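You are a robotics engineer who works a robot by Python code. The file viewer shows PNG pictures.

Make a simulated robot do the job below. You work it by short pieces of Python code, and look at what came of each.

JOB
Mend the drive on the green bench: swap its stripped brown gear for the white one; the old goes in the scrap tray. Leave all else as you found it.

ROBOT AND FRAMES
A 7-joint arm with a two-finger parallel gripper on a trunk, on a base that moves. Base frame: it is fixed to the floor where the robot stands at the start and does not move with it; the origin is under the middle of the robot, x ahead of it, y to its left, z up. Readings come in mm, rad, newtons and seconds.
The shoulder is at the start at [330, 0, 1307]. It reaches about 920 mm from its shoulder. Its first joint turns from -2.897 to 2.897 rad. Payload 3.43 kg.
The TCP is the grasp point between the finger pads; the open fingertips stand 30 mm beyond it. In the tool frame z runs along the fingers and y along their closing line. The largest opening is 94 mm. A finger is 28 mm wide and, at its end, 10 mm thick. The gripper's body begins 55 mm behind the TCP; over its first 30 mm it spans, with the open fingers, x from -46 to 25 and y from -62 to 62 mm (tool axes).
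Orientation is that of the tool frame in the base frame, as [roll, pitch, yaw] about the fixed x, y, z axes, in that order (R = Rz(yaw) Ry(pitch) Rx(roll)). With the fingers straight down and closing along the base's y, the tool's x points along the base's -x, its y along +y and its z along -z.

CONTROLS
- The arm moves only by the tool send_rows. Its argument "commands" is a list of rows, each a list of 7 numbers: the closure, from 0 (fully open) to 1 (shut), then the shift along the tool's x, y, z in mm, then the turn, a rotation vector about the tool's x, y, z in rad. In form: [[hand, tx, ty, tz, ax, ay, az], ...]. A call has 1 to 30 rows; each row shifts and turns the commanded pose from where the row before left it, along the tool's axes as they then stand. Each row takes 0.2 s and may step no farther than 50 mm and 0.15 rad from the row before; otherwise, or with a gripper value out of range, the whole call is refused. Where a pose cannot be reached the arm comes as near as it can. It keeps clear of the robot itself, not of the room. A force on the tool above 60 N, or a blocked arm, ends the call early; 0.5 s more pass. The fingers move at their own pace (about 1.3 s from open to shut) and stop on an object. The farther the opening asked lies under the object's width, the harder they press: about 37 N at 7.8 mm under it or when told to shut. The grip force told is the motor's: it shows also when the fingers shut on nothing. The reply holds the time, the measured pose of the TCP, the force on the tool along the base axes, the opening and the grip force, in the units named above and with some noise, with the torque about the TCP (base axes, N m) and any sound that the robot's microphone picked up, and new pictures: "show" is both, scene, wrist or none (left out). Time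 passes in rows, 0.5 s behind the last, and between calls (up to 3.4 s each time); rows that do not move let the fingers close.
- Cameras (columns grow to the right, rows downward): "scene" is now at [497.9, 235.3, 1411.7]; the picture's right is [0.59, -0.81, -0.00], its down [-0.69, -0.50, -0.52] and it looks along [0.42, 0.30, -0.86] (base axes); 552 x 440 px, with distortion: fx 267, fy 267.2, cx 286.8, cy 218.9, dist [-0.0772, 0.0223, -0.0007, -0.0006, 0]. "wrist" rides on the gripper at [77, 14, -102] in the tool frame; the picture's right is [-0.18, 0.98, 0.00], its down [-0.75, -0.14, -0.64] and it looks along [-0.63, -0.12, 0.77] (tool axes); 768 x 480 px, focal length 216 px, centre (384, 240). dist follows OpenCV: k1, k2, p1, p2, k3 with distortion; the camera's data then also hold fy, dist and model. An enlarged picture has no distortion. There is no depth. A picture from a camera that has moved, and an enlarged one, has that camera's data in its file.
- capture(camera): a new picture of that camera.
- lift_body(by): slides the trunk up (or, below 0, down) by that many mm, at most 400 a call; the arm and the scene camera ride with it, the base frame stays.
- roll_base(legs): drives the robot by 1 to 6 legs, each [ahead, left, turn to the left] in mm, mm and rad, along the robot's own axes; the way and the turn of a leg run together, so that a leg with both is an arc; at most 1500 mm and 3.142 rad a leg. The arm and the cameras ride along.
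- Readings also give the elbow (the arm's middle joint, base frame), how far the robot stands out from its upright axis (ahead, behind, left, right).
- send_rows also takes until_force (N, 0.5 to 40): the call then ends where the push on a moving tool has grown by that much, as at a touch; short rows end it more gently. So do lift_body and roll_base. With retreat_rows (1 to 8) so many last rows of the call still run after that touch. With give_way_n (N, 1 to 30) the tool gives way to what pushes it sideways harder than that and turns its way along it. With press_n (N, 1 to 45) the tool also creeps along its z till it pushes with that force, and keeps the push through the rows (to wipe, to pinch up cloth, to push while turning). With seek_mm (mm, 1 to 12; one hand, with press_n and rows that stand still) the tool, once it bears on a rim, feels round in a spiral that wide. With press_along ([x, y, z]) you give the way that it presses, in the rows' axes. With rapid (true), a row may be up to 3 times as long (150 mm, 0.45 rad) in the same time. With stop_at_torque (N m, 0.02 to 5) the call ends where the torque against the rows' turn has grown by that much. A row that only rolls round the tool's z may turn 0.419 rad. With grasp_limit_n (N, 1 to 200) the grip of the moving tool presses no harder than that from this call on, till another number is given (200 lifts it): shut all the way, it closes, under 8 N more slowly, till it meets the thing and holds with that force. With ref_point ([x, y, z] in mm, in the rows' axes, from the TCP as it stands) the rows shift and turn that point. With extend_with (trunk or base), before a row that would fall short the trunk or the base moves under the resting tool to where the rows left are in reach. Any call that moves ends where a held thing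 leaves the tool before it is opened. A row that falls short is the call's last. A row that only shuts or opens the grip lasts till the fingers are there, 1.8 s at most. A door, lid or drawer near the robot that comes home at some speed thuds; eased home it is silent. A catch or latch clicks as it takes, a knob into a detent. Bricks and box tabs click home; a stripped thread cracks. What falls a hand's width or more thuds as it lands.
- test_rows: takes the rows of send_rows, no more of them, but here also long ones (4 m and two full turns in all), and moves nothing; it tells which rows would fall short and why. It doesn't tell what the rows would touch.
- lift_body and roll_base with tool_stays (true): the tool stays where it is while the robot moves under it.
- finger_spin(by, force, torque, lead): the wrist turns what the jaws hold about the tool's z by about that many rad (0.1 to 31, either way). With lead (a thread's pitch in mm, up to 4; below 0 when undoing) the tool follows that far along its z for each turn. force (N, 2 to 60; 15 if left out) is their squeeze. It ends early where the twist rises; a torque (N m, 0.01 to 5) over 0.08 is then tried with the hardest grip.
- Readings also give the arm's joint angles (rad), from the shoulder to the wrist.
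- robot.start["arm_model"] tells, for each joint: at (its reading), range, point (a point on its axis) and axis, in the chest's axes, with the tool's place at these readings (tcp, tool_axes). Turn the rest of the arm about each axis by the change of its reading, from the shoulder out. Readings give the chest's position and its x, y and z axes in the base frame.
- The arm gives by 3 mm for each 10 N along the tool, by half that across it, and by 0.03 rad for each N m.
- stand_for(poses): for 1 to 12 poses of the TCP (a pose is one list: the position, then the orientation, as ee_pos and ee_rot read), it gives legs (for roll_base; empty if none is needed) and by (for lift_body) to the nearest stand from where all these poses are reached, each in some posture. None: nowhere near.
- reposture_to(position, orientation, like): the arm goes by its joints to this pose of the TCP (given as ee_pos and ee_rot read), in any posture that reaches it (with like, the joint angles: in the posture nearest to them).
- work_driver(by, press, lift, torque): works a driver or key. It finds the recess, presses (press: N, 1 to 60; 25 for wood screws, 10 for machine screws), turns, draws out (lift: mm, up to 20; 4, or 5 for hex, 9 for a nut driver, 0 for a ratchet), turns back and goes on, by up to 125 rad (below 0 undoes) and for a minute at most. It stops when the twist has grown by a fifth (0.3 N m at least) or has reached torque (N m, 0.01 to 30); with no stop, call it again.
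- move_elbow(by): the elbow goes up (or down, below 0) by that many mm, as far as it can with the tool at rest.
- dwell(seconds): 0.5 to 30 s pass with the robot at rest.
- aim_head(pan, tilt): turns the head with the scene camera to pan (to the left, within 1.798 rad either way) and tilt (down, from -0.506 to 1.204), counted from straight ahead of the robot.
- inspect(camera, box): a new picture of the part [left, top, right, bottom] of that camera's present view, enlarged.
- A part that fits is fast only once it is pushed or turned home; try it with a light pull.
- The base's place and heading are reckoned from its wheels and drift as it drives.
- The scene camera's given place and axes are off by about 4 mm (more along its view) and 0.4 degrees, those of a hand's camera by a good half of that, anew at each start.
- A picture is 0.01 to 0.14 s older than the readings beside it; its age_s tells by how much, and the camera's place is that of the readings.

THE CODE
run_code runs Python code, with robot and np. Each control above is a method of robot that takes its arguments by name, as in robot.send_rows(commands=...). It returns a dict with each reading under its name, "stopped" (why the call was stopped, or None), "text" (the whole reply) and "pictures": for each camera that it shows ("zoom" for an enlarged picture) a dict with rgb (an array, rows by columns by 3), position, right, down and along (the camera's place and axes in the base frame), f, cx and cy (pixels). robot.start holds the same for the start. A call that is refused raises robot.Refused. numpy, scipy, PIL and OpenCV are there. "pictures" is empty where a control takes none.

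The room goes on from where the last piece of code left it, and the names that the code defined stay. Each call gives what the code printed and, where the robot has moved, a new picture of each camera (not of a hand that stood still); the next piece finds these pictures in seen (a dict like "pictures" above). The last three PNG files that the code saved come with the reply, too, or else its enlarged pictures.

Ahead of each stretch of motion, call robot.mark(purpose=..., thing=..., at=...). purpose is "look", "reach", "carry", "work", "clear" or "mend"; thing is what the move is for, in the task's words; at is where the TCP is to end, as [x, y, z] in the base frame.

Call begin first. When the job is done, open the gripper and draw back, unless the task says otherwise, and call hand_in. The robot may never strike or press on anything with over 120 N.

Request:
begin()

```text
The code runs in /workdir/runs/start0.
clock: 0.0
ee_pos: [723.3, -112.6, 1044.1]
ee_rot: [-3.141, 0.001, -3.141]
wrist_force: [0.2, 0.3, 0.1]
wrist_torque: [0.03, 0.02, -0.03]
width: 94.0
grip_force: 0.0
joint angles: [-0.693, 1.237, 1.454, 1.916, -1.29, -1.787, -1.173]
elbow: [624.9, 196.3, 1189.0]
trunk travel left (down, up): [-502.0, 108.0]
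robot x, y, heading: [1.9, -1.2, 0.001]
stands out: [831.0, 450.0, 292.0, 290.0]
chest position: [329.9, 0.1, 1306.7]
chest axes: [[1.0, 0.0, -0.0002], [0.0, 1.0, -0.0001], [0.0002, 0.0001, 1.0]]
head pan, tilt: [0.627, 1.026]
at 0 s; pictures: scene, wrist
```

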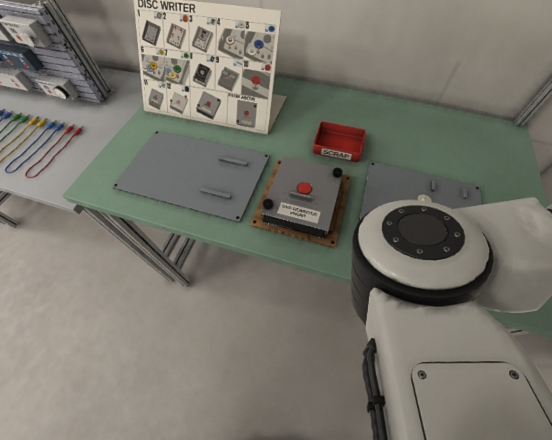

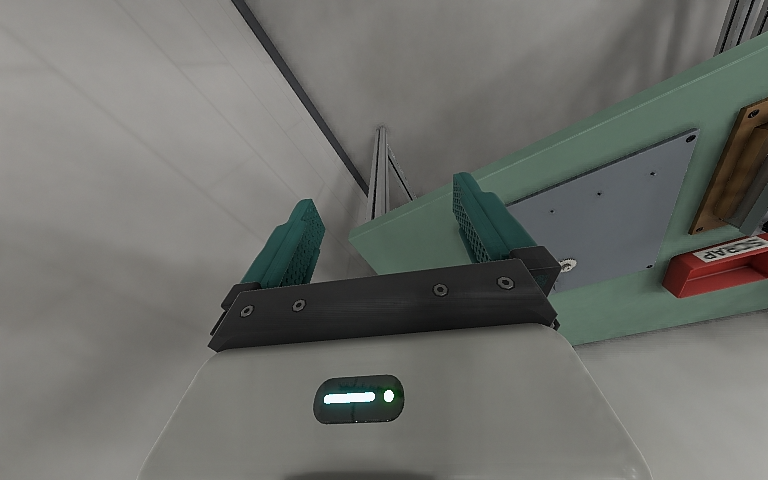

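```python
from PIL import Image
import cv2
print(robot.start.keys())
print(robot.start['arm_model'])
def sv(p,name):
    Image.fromarray(p['rgb']).save(name)
for i,b in enumerate([[130,0,290,140],[240,140,360,255],[340,150,490,230]]):
    r=robot.inspect(camera='scene',box=b)
    p=r['pictures']['zoom']; sv(p,f'z{i}.png'); print({k:v for k,v in p.items() if k!='rgb'},p['rgb'].shape)
```

```text
dict_keys(['stopped', 'text', 'clock', 'ee_pos', 'ee_rot', 'wrist_force', 'wrist_torque', 'width', 'grip_force', 'joint angles', 'elbow', 'trunk travel left (down, up)', 'robot x, y, heading', 'stands out', 'chest position', 'chest axes', 'head pan, tilt', 'pictures', 'arm_model'])
{'at': [-0.69342, 1.23709, 1.45351, 1.91707, -1.29015, -1.78774, -1.17321], 'range': [[-2.86234, 2.86234], [-1.15192, 2.16421], [-2.56563, 2.56563], [0.03491, 2.56563], [-2.86234, 2.86234], [-2.00713, 2.00713], [-3.00197, 3.00197]], 'point': [[-0.3, -0.1, 100.3], [-0.3, -0.1, 0.3], [80.6, 67.1, -36.2], [294.3, 196.2, -117.0], [368.2, 113.3, -104.5], [393.2, -113.1, -56.4], [393.2, -113.1, -126.4]], 'axis': [[0.0002, 0.0001, -1.0], [0.6391, -0.7691, 0.0001], [0.7267, 0.6039, -0.3274], [-0.1752, -0.2979, -0.9384], [0.3782, -0.9004, 0.2152], [-0.922, -0.3873, -0.0001], [0.0, 0.0001, -1.0]], 'slides': [False, False, False, False, False, False, False], 'tcp': [393.2, -113.1, -261.4], 'tool_axes': [[-1.0, -0.0001, 0.0], [-0.0001, 1.0, 0.0001], [0.0, 0.0001, -1.0]]}
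{'position': array([ 497.9,  235.3, 1411.7]), 'right': array([ 5.867e-01, -8.098e-01, -1.000e-04]), 'down': array([-0.6932, -0.5021, -0.5171]), 'along': array([ 0.4187,  0.3034, -0.8559]), 'f': 775.8, 'cx': 512.2, 'cy': 673.4, 'age_s': 0.036} (443, 552, 3)
{'position': array([ 497.9,  235.3, 1411.7]), 'right': array([ 5.867e-01, -8.098e-01, -1.000e-04]), 'down': array([-0.6932, -0.5021, -0.5171]), 'along': array([ 0.4187,  0.3034, -0.8559]), 'f': 1017.7, 'cx': 224.5, 'cy': 304.1, 'age_s': 0.036} (443, 552, 3)
{'position': array([ 497.9,  235.3, 1411.7]), 'right': array([ 5.867e-01, -8.098e-01, -1.000e-04]), 'down': array([-0.6932, -0.5021, -0.5171]), 'along': array([ 0.4187,  0.3034, -0.8559]), 'f': 925.6, 'cx': -185.4, 'cy': 325.8, 'age_s': 0.036} (443, 552, 3)
at 0 s; pictures: z0.png, z1.png, z2.png
```

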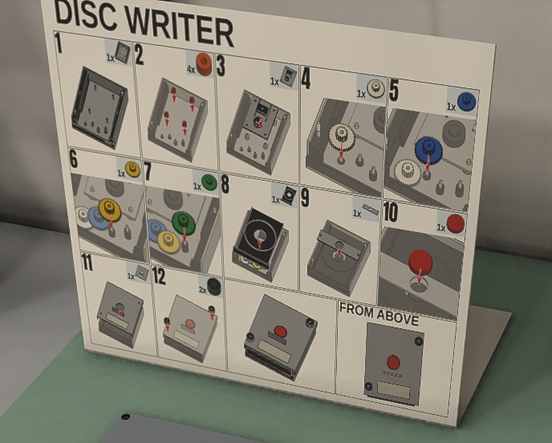

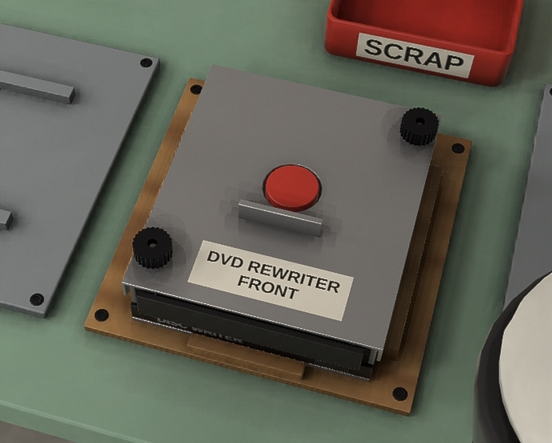

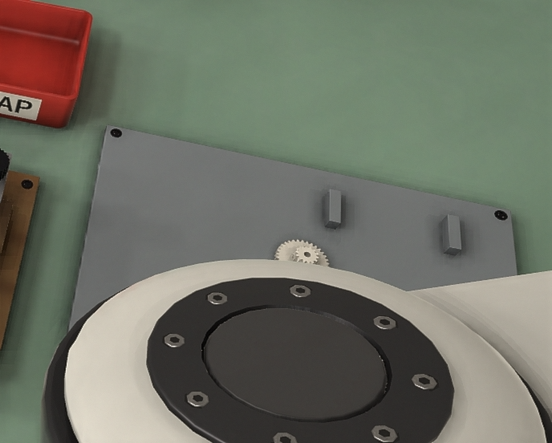

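```python
def zoom(cam,b,name=None,scale=1):
    r=robot.inspect(camera=cam,box=b)
    p=r['pictures']['zoom']
    if name:
        im=Image.fromarray(p['rgb'])
        if scale!=1: im=im.resize((int(im.width*scale),int(im.height*scale)),Image.LANCZOS)
        im.save(name)
    return p
zoom('scene',[135,8,215,62],'z0.png',2)
zoom('scene',[205,15,285,75],'z1.png',2)
zoom('scene',[138,48,218,118],'z2.png',2)
```

```text
at 0 s; pictures: z0.png, z1.png, z2.png
```

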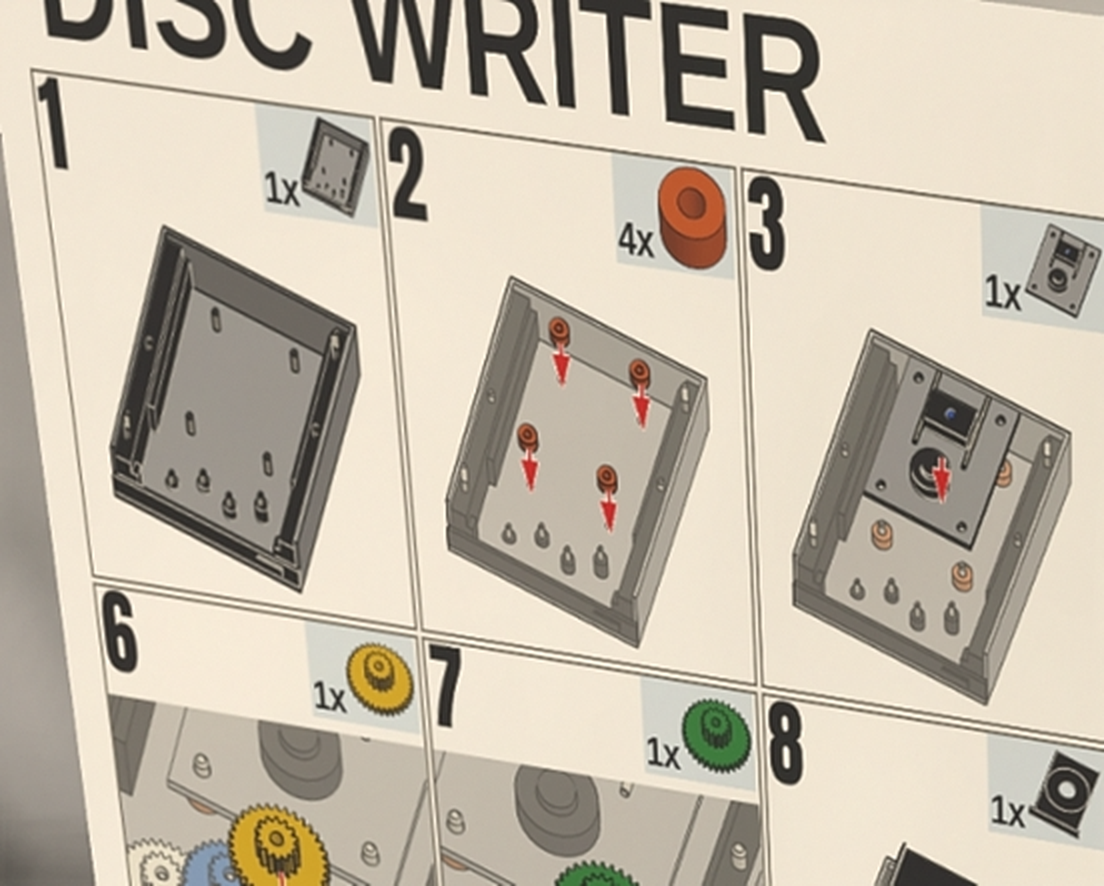

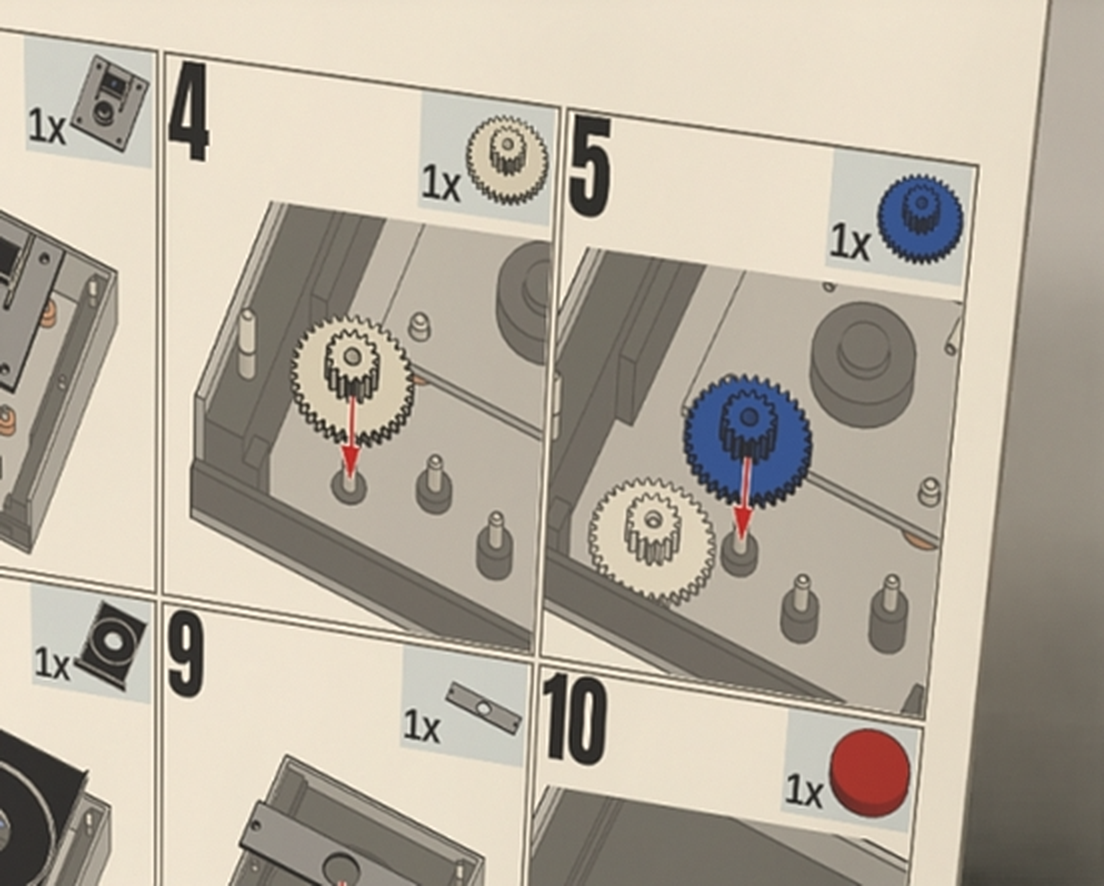

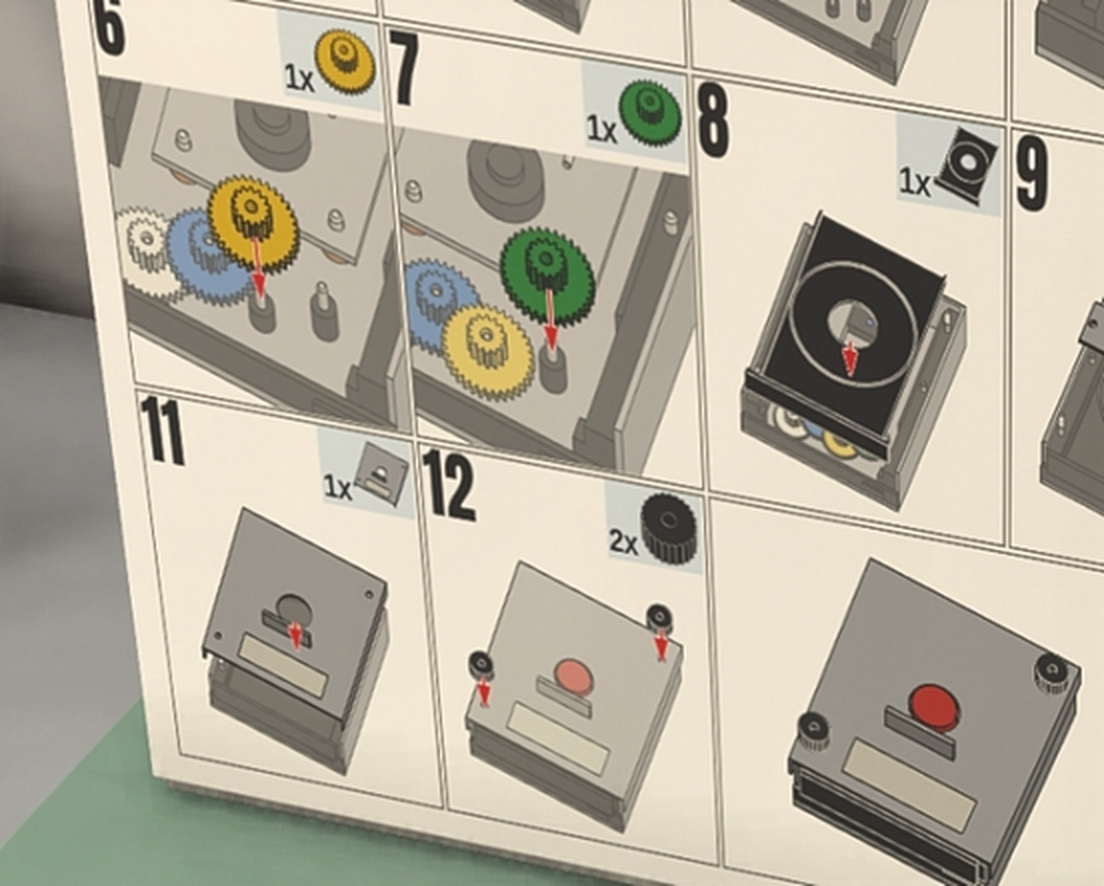

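```python
zoom('scene',[188,55,244,100],'z0.png',2)
zoom('scene',[222,60,282,132],'z1.png',2)
zoom('wrist',[500,90,768,330],'z2.png',1.5)
```

```text
at 0 s; pictures: z0.png, z1.png, z2.png
```

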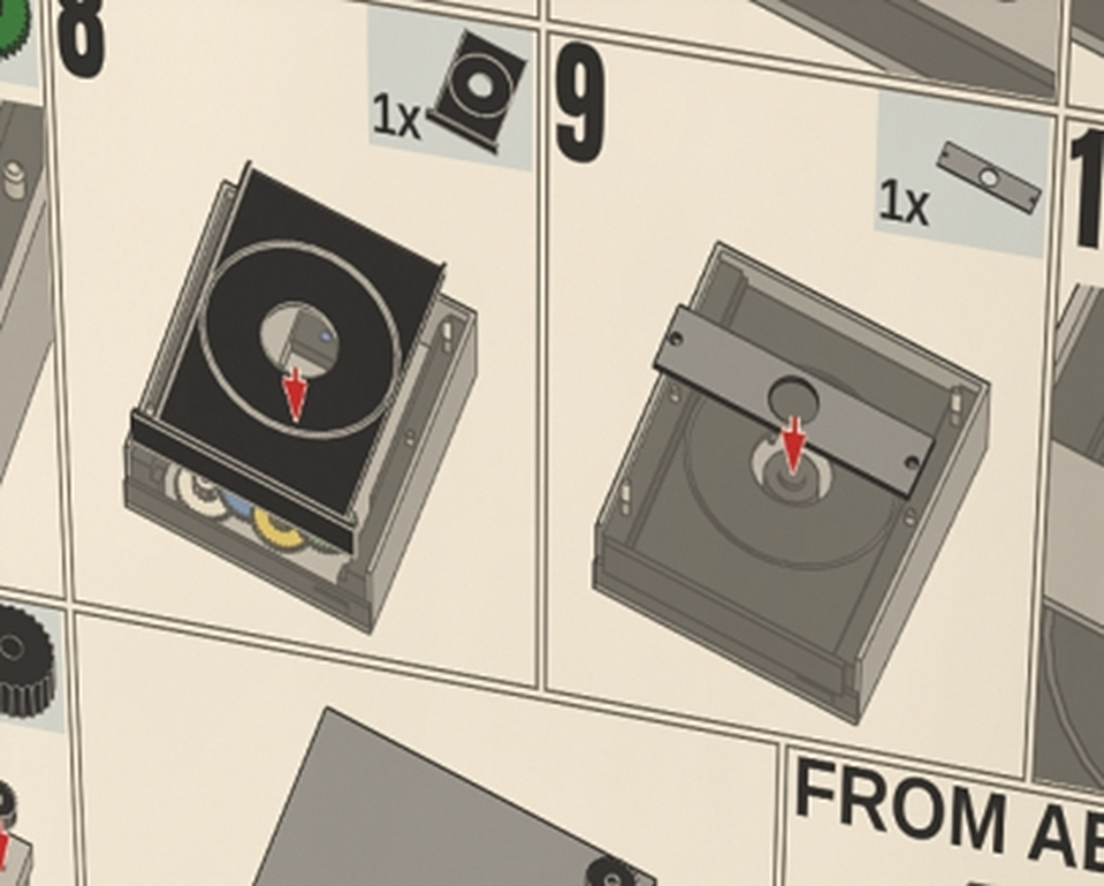

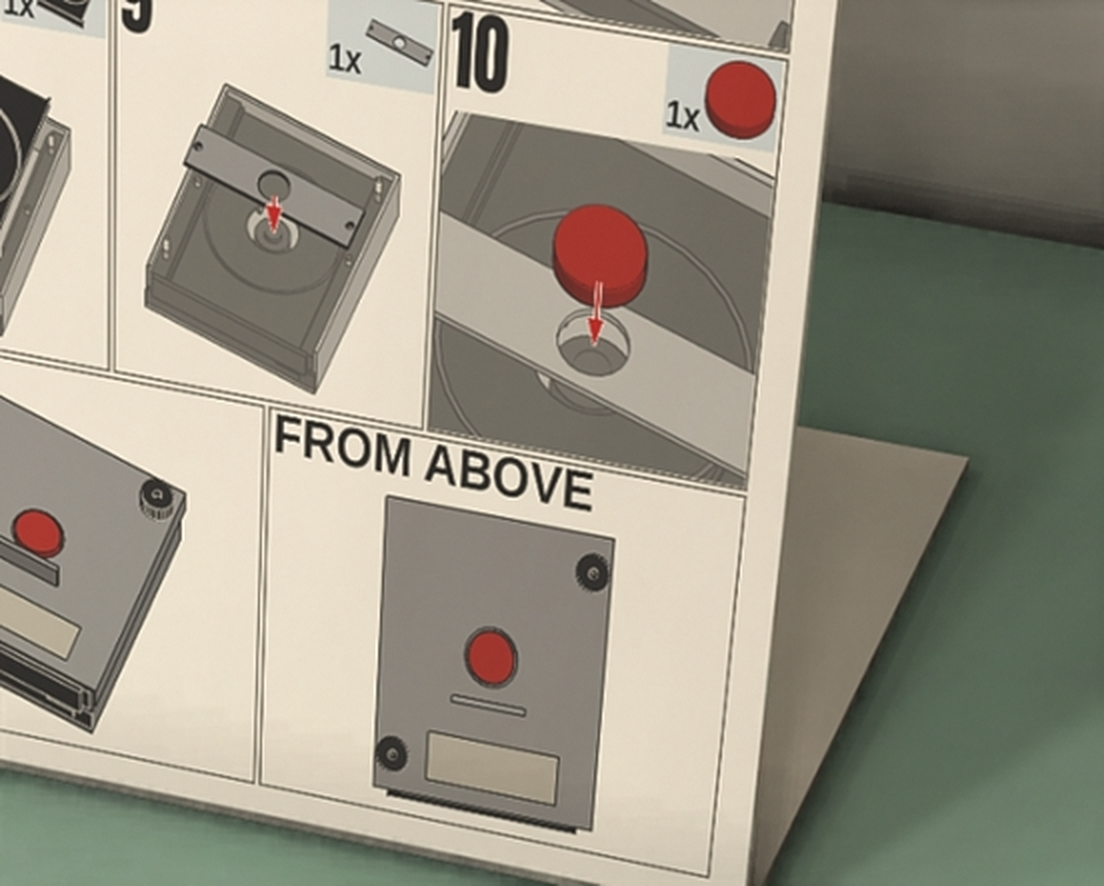

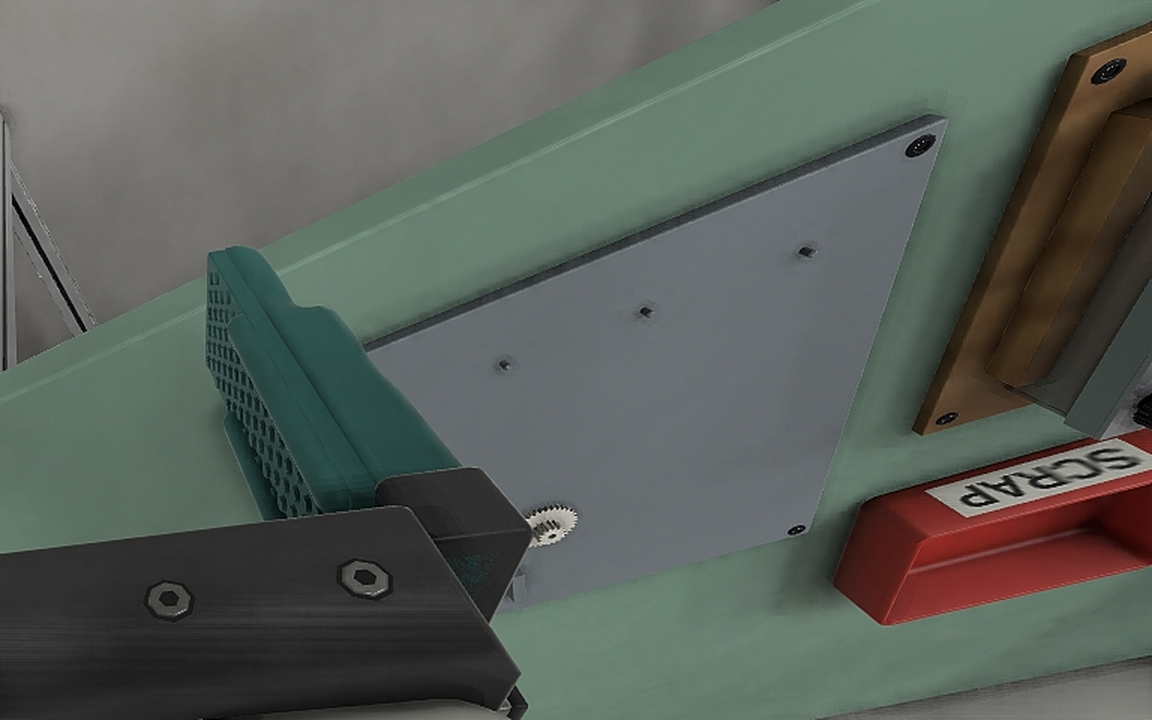

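```python
from scipy.spatial.transform import Rotation as Rot
np.set_printoptions(precision=2,suppress=True,linewidth=160)
def ray(p,u,v):
    if 'dist' in p and p['dist'] is not None:
        K=np.array([[p['f'],0,p['cx']],[0,p.get('fy',p['f']),p['cy']],[0,0,1]])
        x,y=cv2.undistortPoints(np.array([[[u,v]]],float),K,np.array(p['dist'],float))[0,0]
    else:
        x=(u-p['cx'])/p['f']; y=(v-p['cy'])/p['f']
    d=np.array(p['right'])*x+np.array(p['down'])*y+np.array(p['along'])
    return np.array(p['position'],float), d/np.linalg.norm(d)
def onz(p,u,v,z):
    o,d=ray(p,u,v); return o+d*(z-o[2])/d[2]
def tri(rays):
    A=np.zeros((3,3));b=np.zeros(3)
    for o,d in rays:
        M=np.eye(3)-np.outer(d,d);A+=M;b+=M@o
    X=np.linalg.solve(A,b)
    return X,[float(np.linalg.norm(np.cross(X-o,d))) for o,d in rays]
def proj(p,X):
    X=np.atleast_2d(np.array(X,float))-p['position']
    c=np.stack([X@p['right'],X@p['down'],X@p['along']],1)
    if 'dist' in p and p['dist'] is not None:
        K=np.array([[p['f'],0,p['cx']],[0,p.get('fy',p['f']),p['cy']],[0,0,1]])
        return cv2.projectPoints(c,np.zeros(3),np.zeros(3),K,np.array(p['dist'],float))[0][:,0]
    return np.stack([p['f']*c[:,0]/c[:,2]+p['cx'],p['f']*c[:,1]/c[:,2]+p['cy']],1)
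S0=robot.start['pictures']['scene'];W0=robot.start['pictures']['wrist']
print({k:v for k,v in S0.items() if k!='rgb'});print({k:v for k,v in W0.items() if k!='rgb'})
zs1=zoom('scene',[240,140,360,255]); zs2=zoom('scene',[340,150,490,230]); zw=zoom('wrist',[500,90,768,330])
print(tri([ray(zs2,116,132),ray(zw,796/1.5,530/1.5)]))
print(tri([ray(zs1,458,148),ray(zw,947/1.5,419/1.5)]))
print(tri([ray(zs1,400,394),ray(zw,1108/1.5,71/1.5)]))
print(tri([ray(zs2,306,254),ray(zw,552/1.5,537/1.5)]))
```

```text
{'position': array([ 497.9,  235.3, 1411.7]), 'right': array([ 0.59, -0.81, -0.  ]), 'down': array([-0.69, -0.5 , -0.52]), 'along': array([ 0.42,  0.3 , -0.86]), 'f': 267.0, 'cx': 286.8, 'cy': 218.9, 'fy': 267.2, 'dist': array([-0.08,  0.02, -0.  , -0.  ,  0.  ]), 'model': 'radial', 'age_s': 0.036}
{'position': array([ 646. ,  -99.2, 1147.3]), 'right': array([0.19, 0.98, 0.  ]), 'down': array([ 0.75, -0.14,  0.64]), 'along': array([ 0.63, -0.12, -0.77]), 'f': 215.8, 'cx': 384.0, 'cy': 240.0, 'age_s': 0.048}
(array([1040.82,  341.02,  867.46]), [4.720019949092867, 4.720019949092743])
(array([956.69, 371.97, 865.9 ]), [3.6914049885259757, 3.691404988526083])
(array([772.75, 307.25, 866.65]), [2.1556970295420568, 2.1556970295419515])
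(array([1004.19,  179.34,  878.46]), [4.504982020901579, 4.504982020901498])
at 0 s; pictures: 011_zoom.png, 012_zoom.png, 013_zoom.png
```

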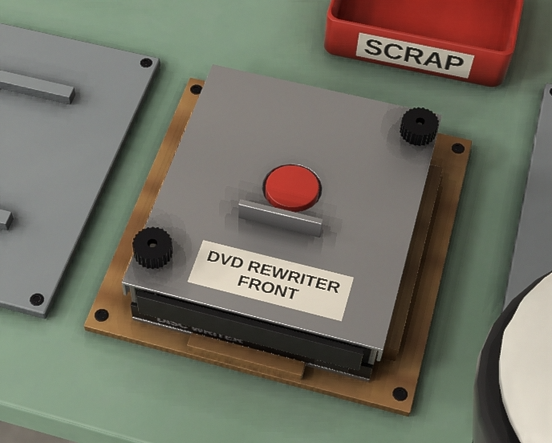

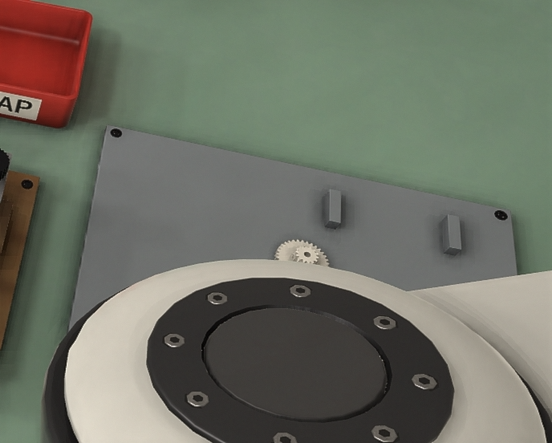

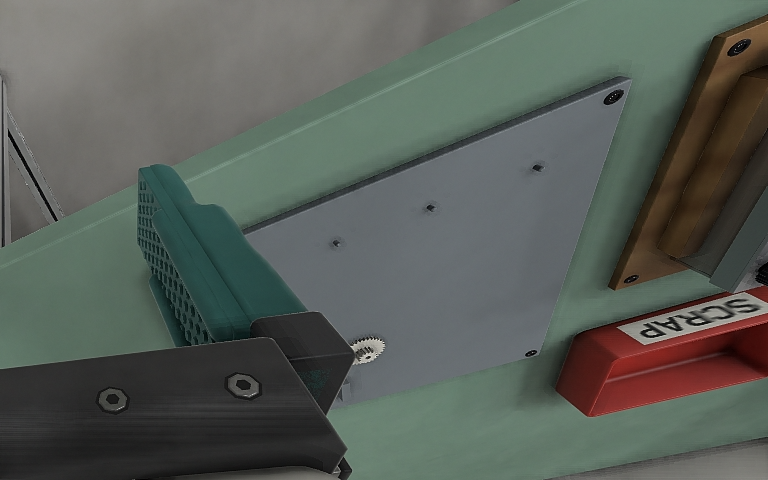

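```python
def ortho(p,z,c,ang,w,h,s,name=None,grid=50):
    # top view: picture up = direction ang; right = ang-90deg ; s px/mm
    a=np.array([np.cos(ang),np.sin(ang)]); r=np.array([np.sin(ang),-np.cos(ang)])
    W=int(w*s);H=int(h*s)
    uu,vv=np.meshgrid((np.arange(W)-W/2)/s,(H/2-np.arange(H))/s)
    P=np.stack([c[0]+uu*r[0]+vv*a[0],c[1]+uu*r[1]+vv*a[1],np.full(uu.shape,float(z))],-1).reshape(-1,3)
    q=proj(p,P).reshape(H,W,2).astype(np.float32)
    im=cv2.remap(p['rgb'],q[...,0],q[...,1],cv2.INTER_CUBIC)
    if grid:
        for k in np.arange(-int(w/2/grid),int(w/2/grid)+1):
            x=int(round(W/2+k*grid*s)); cv2.line(im,(x,0),(x,8),(255,255,0),1); cv2.putText(im,'%g'%(k*grid),(x+2,20),0,0.4,(255,255,0),1)
        for k in np.arange(-int(h/2/grid),int(h/2/grid)+1):
            y=int(round(H/2-k*grid*s)); cv2.line(im,(0,y),(8,y),(255,255,0),1); cv2.putText(im,'%g'%(k*grid),(10,y+4),0,0.4,(255,255,0),1)
    if name: Image.fromarray(im).save(name)
    return im
for nm,(u,v) in dict(fl=(102,315),fr=(400,394),br=(458,148),bl=(196,89),Lp_br=(146,63),Lp_fr=(37,300)).items(): print(nm,onz(zs1,u,v,866))
for nm,(u,v) in dict(a=(116,132),b=(501,215)).items(): print(nm,onz(zs2,u,v,866))
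ortho(S0,866,(850,450),np.radians(19.5),1400,800,0.8,'o.png',100);
```

```text
fl [713.7  485.84 866.  ]
fr [775.5  307.57 866.  ]
br [961.41 372.05 866.  ]
bl [899.01 551.2  866.  ]
Lp_br [897.97 596.04 866.  ]
Lp_fr [698.21 525.87 866.  ]
a [1048.87  341.01  866.  ]
b [1141.66   72.42  866.  ]
at 0 s; pictures: o.png
```

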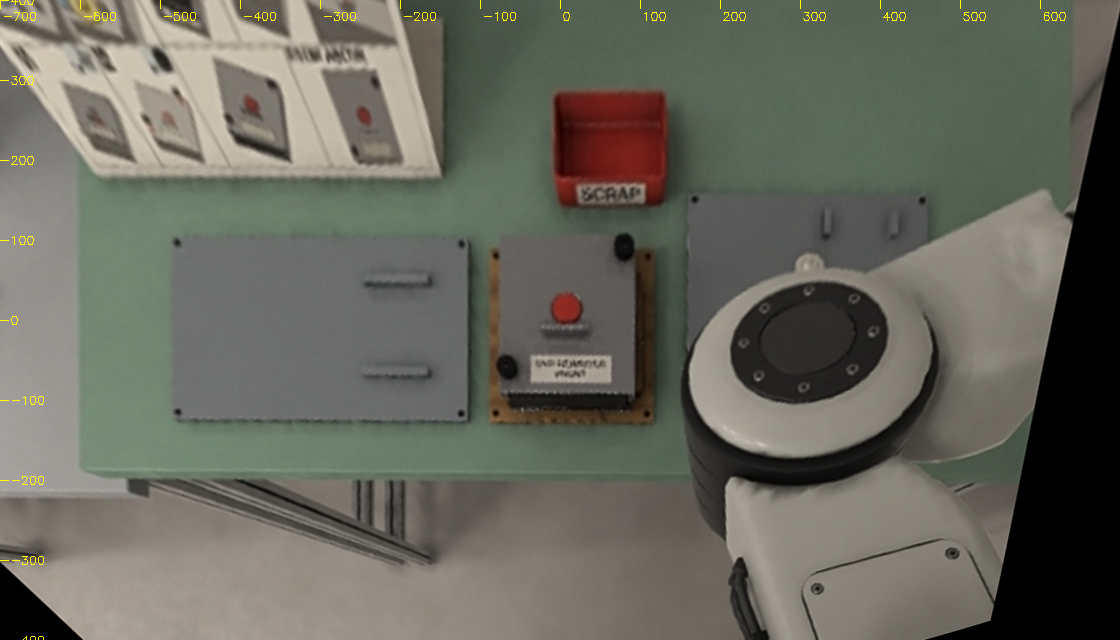

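```python
th=np.radians(19.2); A=np.array([np.cos(th),np.sin(th)]); Rr=np.array([np.sin(th),-np.cos(th)]); B0=np.array([837.4,429.2])
def rel(u,v,z,yaw,su=40,sv=-730):
    return [v-sv,-(u-su),z,np.pi,0,yaw]
for su,sv_ in [(40,-730),(30,-710)]:
    P=[rel(u,v,z,y,su,sv_) for (u,v,z,y) in [(-390,0,905,np.pi/2),(-390,0,1020,np.pi/2),(355,140,900,np.pi/2),(355,140,1000,np.pi/2),(50,220,950,np.pi),(0,-90,900,np.pi/2),(0,-70,900,np.pi),(290,90,900,np.pi),(70,90,960,np.pi),(200,-70,900,np.pi),(-220,-90,900,np.pi/2)]]
    r=robot.stand_for(poses=P); print(r['text'])
AM=robot.start['arm_model']
def fk(q):
    T=np.eye(4); pts=[]
    for i in range(7):
        ax=np.array(AM['axis'][i]);ax/=np.linalg.norm(ax);p=np.array(AM['point'][i])
        pts.append(T[:3,:3]@p+T[:3,3])
        Ri=Rot.from_rotvec(ax*(q[i]-AM['at'][i])).as_matrix();Ti=np.eye(4);Ti[:3,:3]=Ri;Ti[:3,3]=p-Ri@p
        T=T@Ti
    return T[:3,:3]@np.array(AM['tcp'])+T[:3,3], T[:3,:3]@np.array(AM['tool_axes']).T, np.array(pts)
print(fk(AM['at']))
print(fk(np.zeros(7)))
```

```text
legs: [[75.0, 0.0, 0.0]]
by: -100.0
legs: [[75.0, 0.0, 0.0]]
by: 0.0
(array([ 393.2, -113.1, -261.4]), array([[-1., -0.,  0.],
       [-0.,  1.,  0.],
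       [ 0.,  0., -1.]]), array([[  -0.3,   -0.1,  100.3],
       [  -0.3,   -0.1,    0.3],
       [  80.6,   67.1,  -36.2],
       [ 294.3,  196.2, -117. ],
       [ 368.2,  113.3, -104.5],
       [ 393.2, -113.1,  -56.4],
       [ 393.2, -113.1, -126.4]]))
(array([  -0.22,  -64.61, -904.67]), array([[-1.,  0.,  0.],
       [ 0.,  1.,  0.],
       [-0.,  0., -1.]]), array([[  -0.3 ,   -0.1 ,  100.3 ],
       [  -0.3 ,   -0.08,    0.3 ],
       [  -0.34,   -0.1 , -111.02],
       [  37.25,    0.01, -370.73],
       [  -0.24,    0.01, -476.02],
       [  -0.24,  -64.6 , -699.67],
       [  -0.23,  -64.6 , -769.67]]))
at 0 s; pictures: scene, wrist
```

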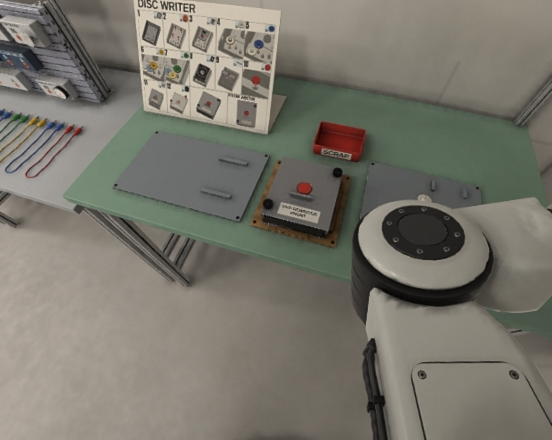

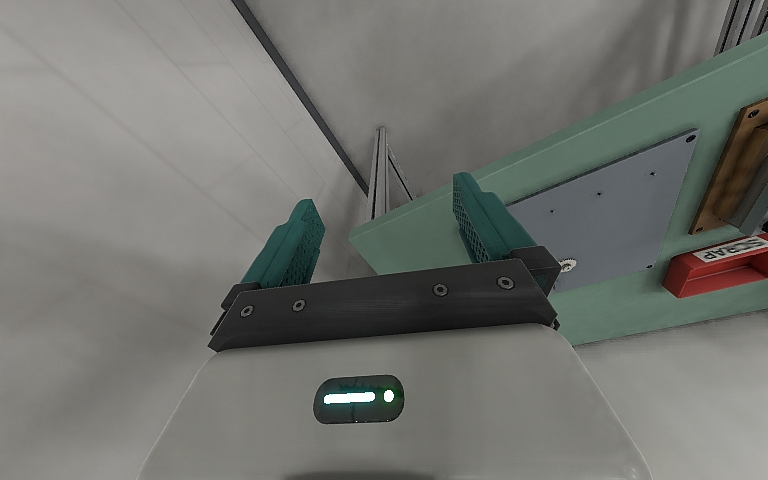

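```python
pts=[(-390,0,905,np.pi/2),(-390,0,1020,np.pi/2),(355,140,900,np.pi/2),(355,140,1000,np.pi/2),(50,220,950,np.pi),(0,-90,900,np.pi/2),(0,-70,900,np.pi),(290,90,900,np.pi),(70,90,960,np.pi),(200,-70,900,np.pi),(-220,-90,900,np.pi/2)]
for su,sv_ in [(40,-690),(60,-680),(40,-670),(40,-650),(20,-650)]:
    P=[rel(u,v,z,y,su,sv_) for (u,v,z,y) in pts]
    r=robot.stand_for(poses=P); print(su,sv_,r['text'].replace('\n',' '))
for p in pts:
    print(p,robot.stand_for(poses=[rel(*p,40,-690)])['text'].replace('\n',' '))
```

```text
40 -690 legs: [[75.0, 0.0, 0.0]] by: 0.0
60 -680 legs: [[75.0, 0.0, 0.0]] by: 0.0
40 -670 legs: [] by: -100.0
40 -650 legs: [] by: 0.0
20 -650 legs: [] by: -100.0
(-390, 0, 905, 1.5707963267948966) legs: [] by: -100.0
(-390, 0, 1020, 1.5707963267948966) legs: [] by: 0.0
(355, 140, 900, 1.5707963267948966) legs: [[75.0, 0.0, 0.0]] by: 0.0
(355, 140, 1000, 1.5707963267948966) legs: [[0.0, -75.0, 0.0]] by: 0.0
(50, 220, 950, 3.141592653589793) legs: [[75.0, 0.0, 0.0]] by: 0.0
(0, -90, 900, 1.5707963267948966) legs: [] by: 0.0
(0, -70, 900, 3.141592653589793) legs: [] by: 0.0
(290, 90, 900, 3.141592653589793) legs: [] by: 0.0
(70, 90, 960, 3.141592653589793) legs: [] by: 0.0
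(200, -70, 900, 3.141592653589793) legs: [] by: 0.0
(-220, -90, 900, 1.5707963267948966) legs: [] by: 0.0
at 0 s; pictures: scene, wrist
```

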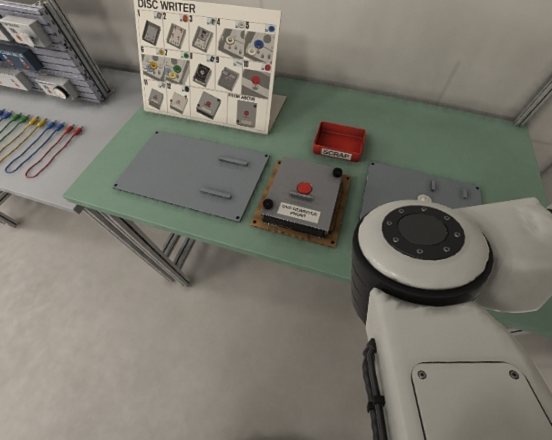

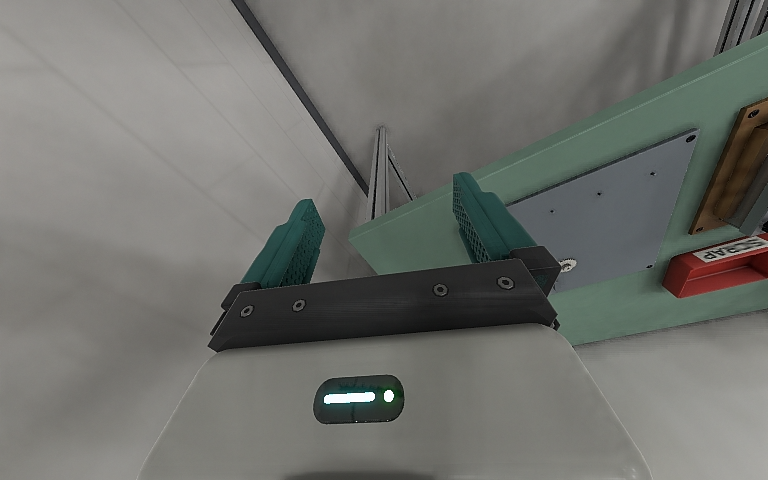

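```python
tgt=B0+40*Rr-660*A
d=tgt-np.array([1.9,-1.2]); t=th-0.001
V=np.array([[np.sin(t)/t,-(1-np.cos(t))/t],[(1-np.cos(t))/t,np.sin(t)/t]])
leg=np.linalg.solve(V,d); print(tgt,leg)
e=tgt+723*A+112*Rr
robot.mark(purpose='reach',thing='the drive',at=[float(e[0]),float(e[1]),1044.0])
r=robot.roll_base(legs=[[float(leg[0]),float(leg[1]),float(t)]]); print(r['text'])
```

```text
[227.27 174.37] [252.6  136.29]
clock: 2.9
ee_pos: [949.7, 317.2, 1044.7]
ee_rot: [-3.14, -0.001, -2.799]
wrist_force: [0.2, 0.1, -0.3]
wrist_torque: [-0.03, 0.0, -0.01]
width: 94.0
grip_force: 0.1
joint angles: [-0.693, 1.236, 1.454, 1.916, -1.29, -1.787, -1.173]
elbow: [752.4, 572.2, 1189.8]
trunk travel left (down, up): [-502.0, 108.0]
robot x, y, heading: [231.7, 180.5, 0.338]
stands out: [832.0, 450.0, 292.0, 348.0]
chest position: [542.3, 292.3, 1306.8]
chest axes: [[0.9421, 0.3354, -0.0004], [-0.3354, 0.9421, -0.0001], [0.0003, 0.0003, 1.0]]
head pan, tilt: [0.627, 1.026]
at 3 s; pictures: scene, wrist
```

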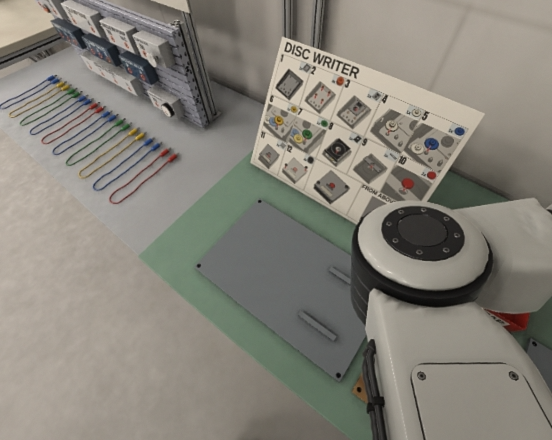

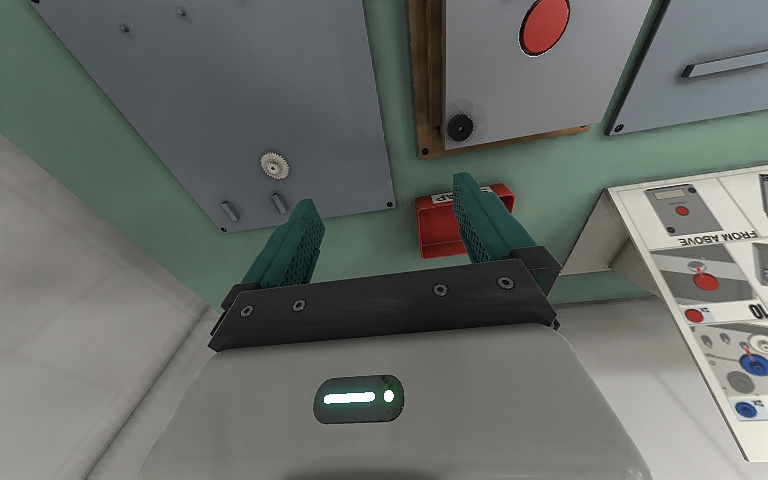

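```python
LOG=[]
def pose_of(r):
    return np.array(r['ee_pos'],float),Rot.from_euler('xyz',r['ee_rot']).as_matrix()
last=r
print(r['ee_pos'],r['ee_rot'],r['joint angles'])
W1=seen['wrist'];S1=seen['scene']
print({k:v for k,v in W1.items() if k!='rgb'})
a1=zoom('wrist',[400,80,528,165],'z0.png',1.5)
a2=zoom('wrist',[200,135,330,240],'z1.png',1.5)
a3=zoom('wrist',[400,0,660,165],'z2.png',1.5)
print({k:v for k,v in a1.items() if k!='rgb'})
c=robot.capture(camera='wrist'); print(c.keys()); print(c['text'])
```

```text
[949.7, 317.2, 1044.7] [-3.14, -0.001, -2.799] [-0.693, 1.236, 1.454, 1.916, -1.29, -1.787, -1.173]
{'position': array([ 873.1,  305.9, 1145.1]), 'right': array([-0.16,  0.99, -0.  ]), 'down': array([0.76, 0.12, 0.64]), 'along': array([ 0.63,  0.1 , -0.77]), 'f': 215.8, 'cx': 384.0, 'cy': 240.0, 'age_s': 0.028}
{'position': array([ 873.1,  305.9, 1145.1]), 'right': array([-0.16,  0.99, -0.  ]), 'down': array([0.76, 0.12, 0.64]), 'along': array([ 0.63,  0.1 , -0.77]), 'f': 1218.8, 'cx': -67.8, 'cy': 903.5, 'age_s': 0.028}
dict_keys(['stopped', 'text', 'taken', 'pictures'])
taken
at 3 s; pictures: z0.png, z1.png, z2.png
```

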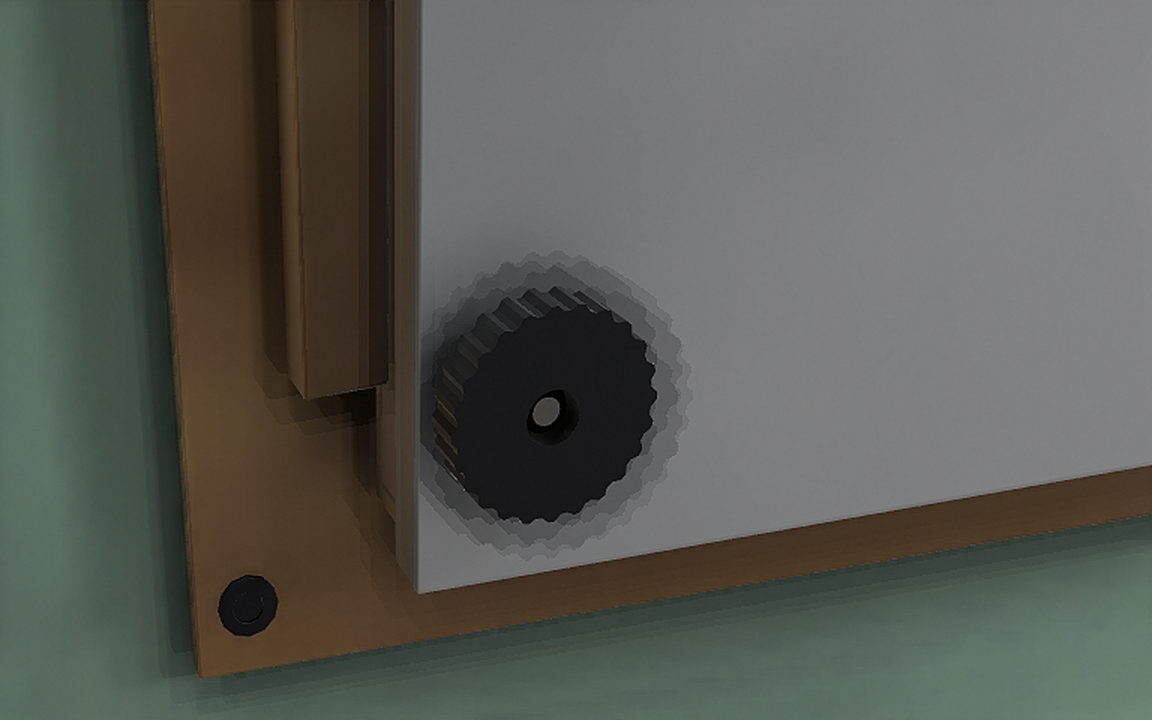

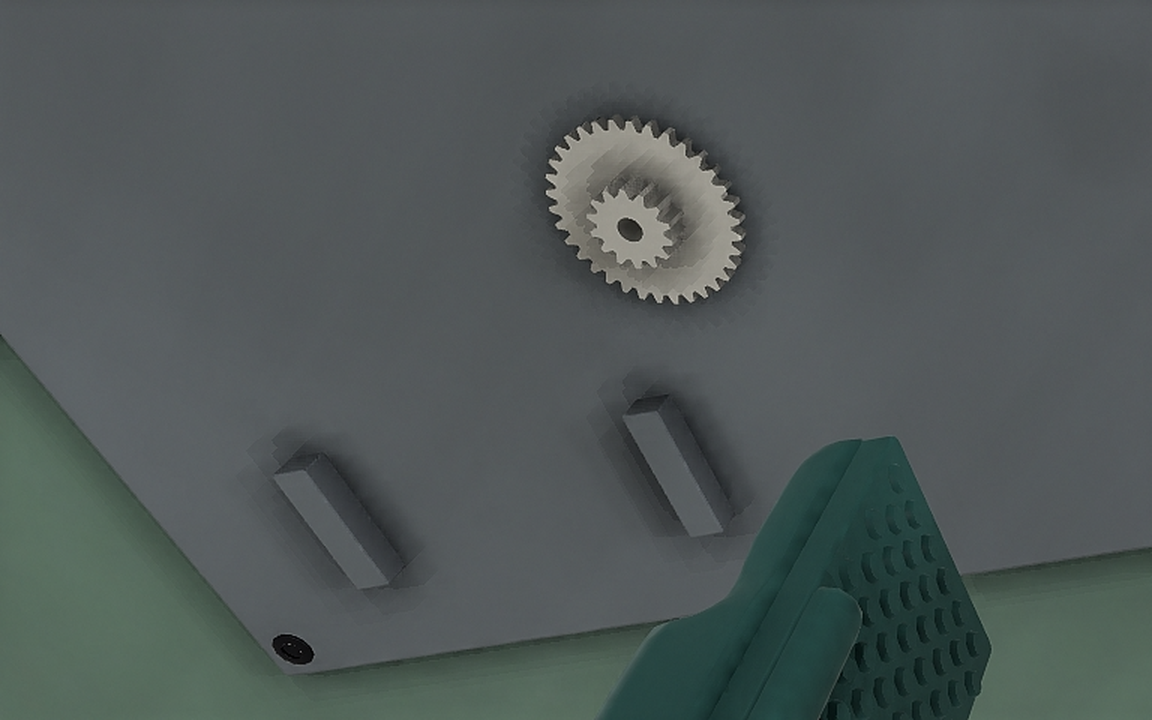

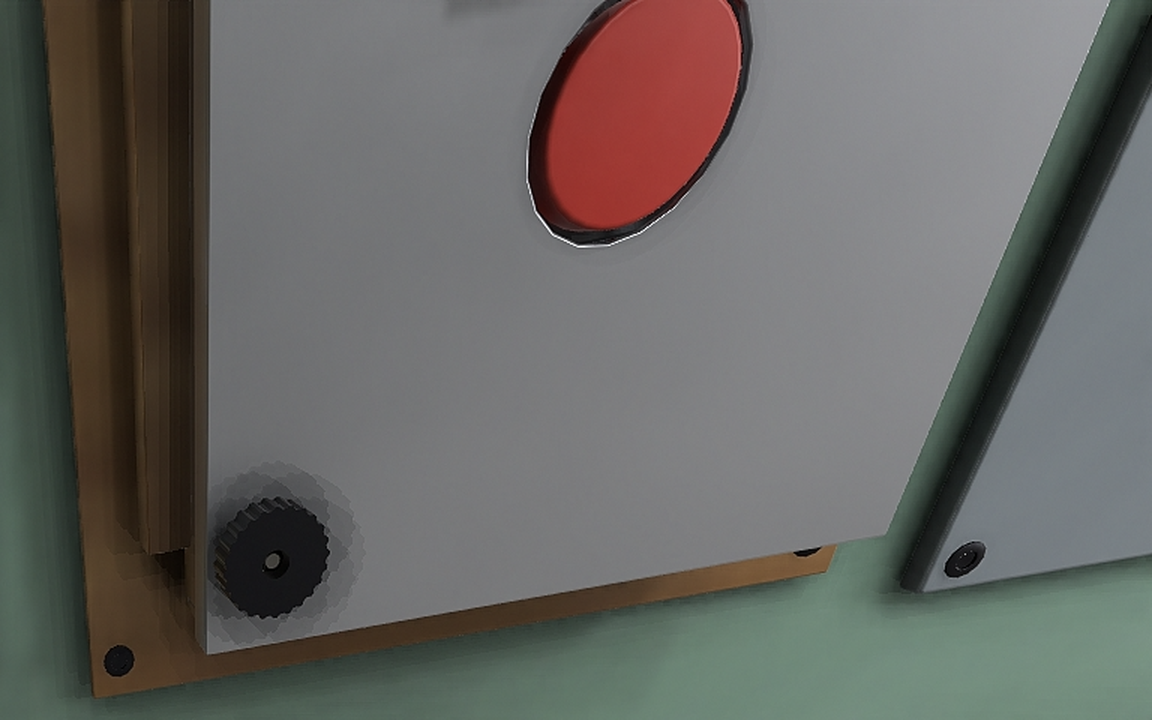

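```python
def camintool(p,r):
    t,R=pose_of(r)
    return R.T@(p['position']-t), R.T@np.stack([p['right'],p['down'],p['along']],1)
np.set_printoptions(precision=4)
print(camintool(W0,robot.start)); print(camintool(W1,last))
np.set_printoptions(precision=2)
print('br',onz(a1,248/1.5,605/1.5,866))
print('Lbr',onz(a3,964/1.5,559/1.5,866))
print('Rbr',onz(a2,292/1.5,649/1.5,866))
print('Rbl',onz(W1,390.5,204.5,866))
print('white',onz(a2,630/1.5,229/1.5,880))
for z in (905,915,925): print(z,'nut',onz(a1,553/1.5,417/1.5,z),'lid corners',onz(a3,207/1.5,654/1.5,z),onz(a3,887/1.5,534/1.5,z),onz(a3,210/1.5,0,z))
# heights from the start pictures
print(tri([ray(zs1,419,122),ray(zw,768,273)]))
```

```text
(array([  77.1888,   13.3846, -103.2852]), array([[-0.1864, -0.755 , -0.6287],
       [ 0.9825, -0.144 , -0.1183],
       [-0.0013, -0.6398,  0.7686]]))
(array([  76.0449,   14.9291, -100.3479]), array([[-0.1848, -0.7537, -0.6307],
       [ 0.9827, -0.1424, -0.1177],
       [-0.001 , -0.6416,  0.7671]]))
br [952.27 370.67 866.  ]
Lbr [890.96 587.94 866.  ]
Rbr [1122.54   81.9   866.  ]
Rbl [1034.2   340.93  866.  ]
white [998.15 184.48 880.  ]
905 nut [914.34 391.63 905.  ] lid corners [936.25 382.54 905.  ] [886.65 526.81 905.  ] [831.83 346.47 905.  ]
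915 nut [912.62 388.06 915.  ] lid corners [933.62 379.35 915.  ] [886.09 517.61 915.  ] [833.55 344.78 915.  ]
925 nut [910.91 384.49 925.  ] lid corners [930.99 376.16 925.  ] [885.52 508.41 925.  ] [835.27 343.09 925.  ]
(array([923.76, 392.28, 908.09]), [4.708518513729797, 4.70851851372985])
at 3 s; pictures: none, as the robot has not moved
```

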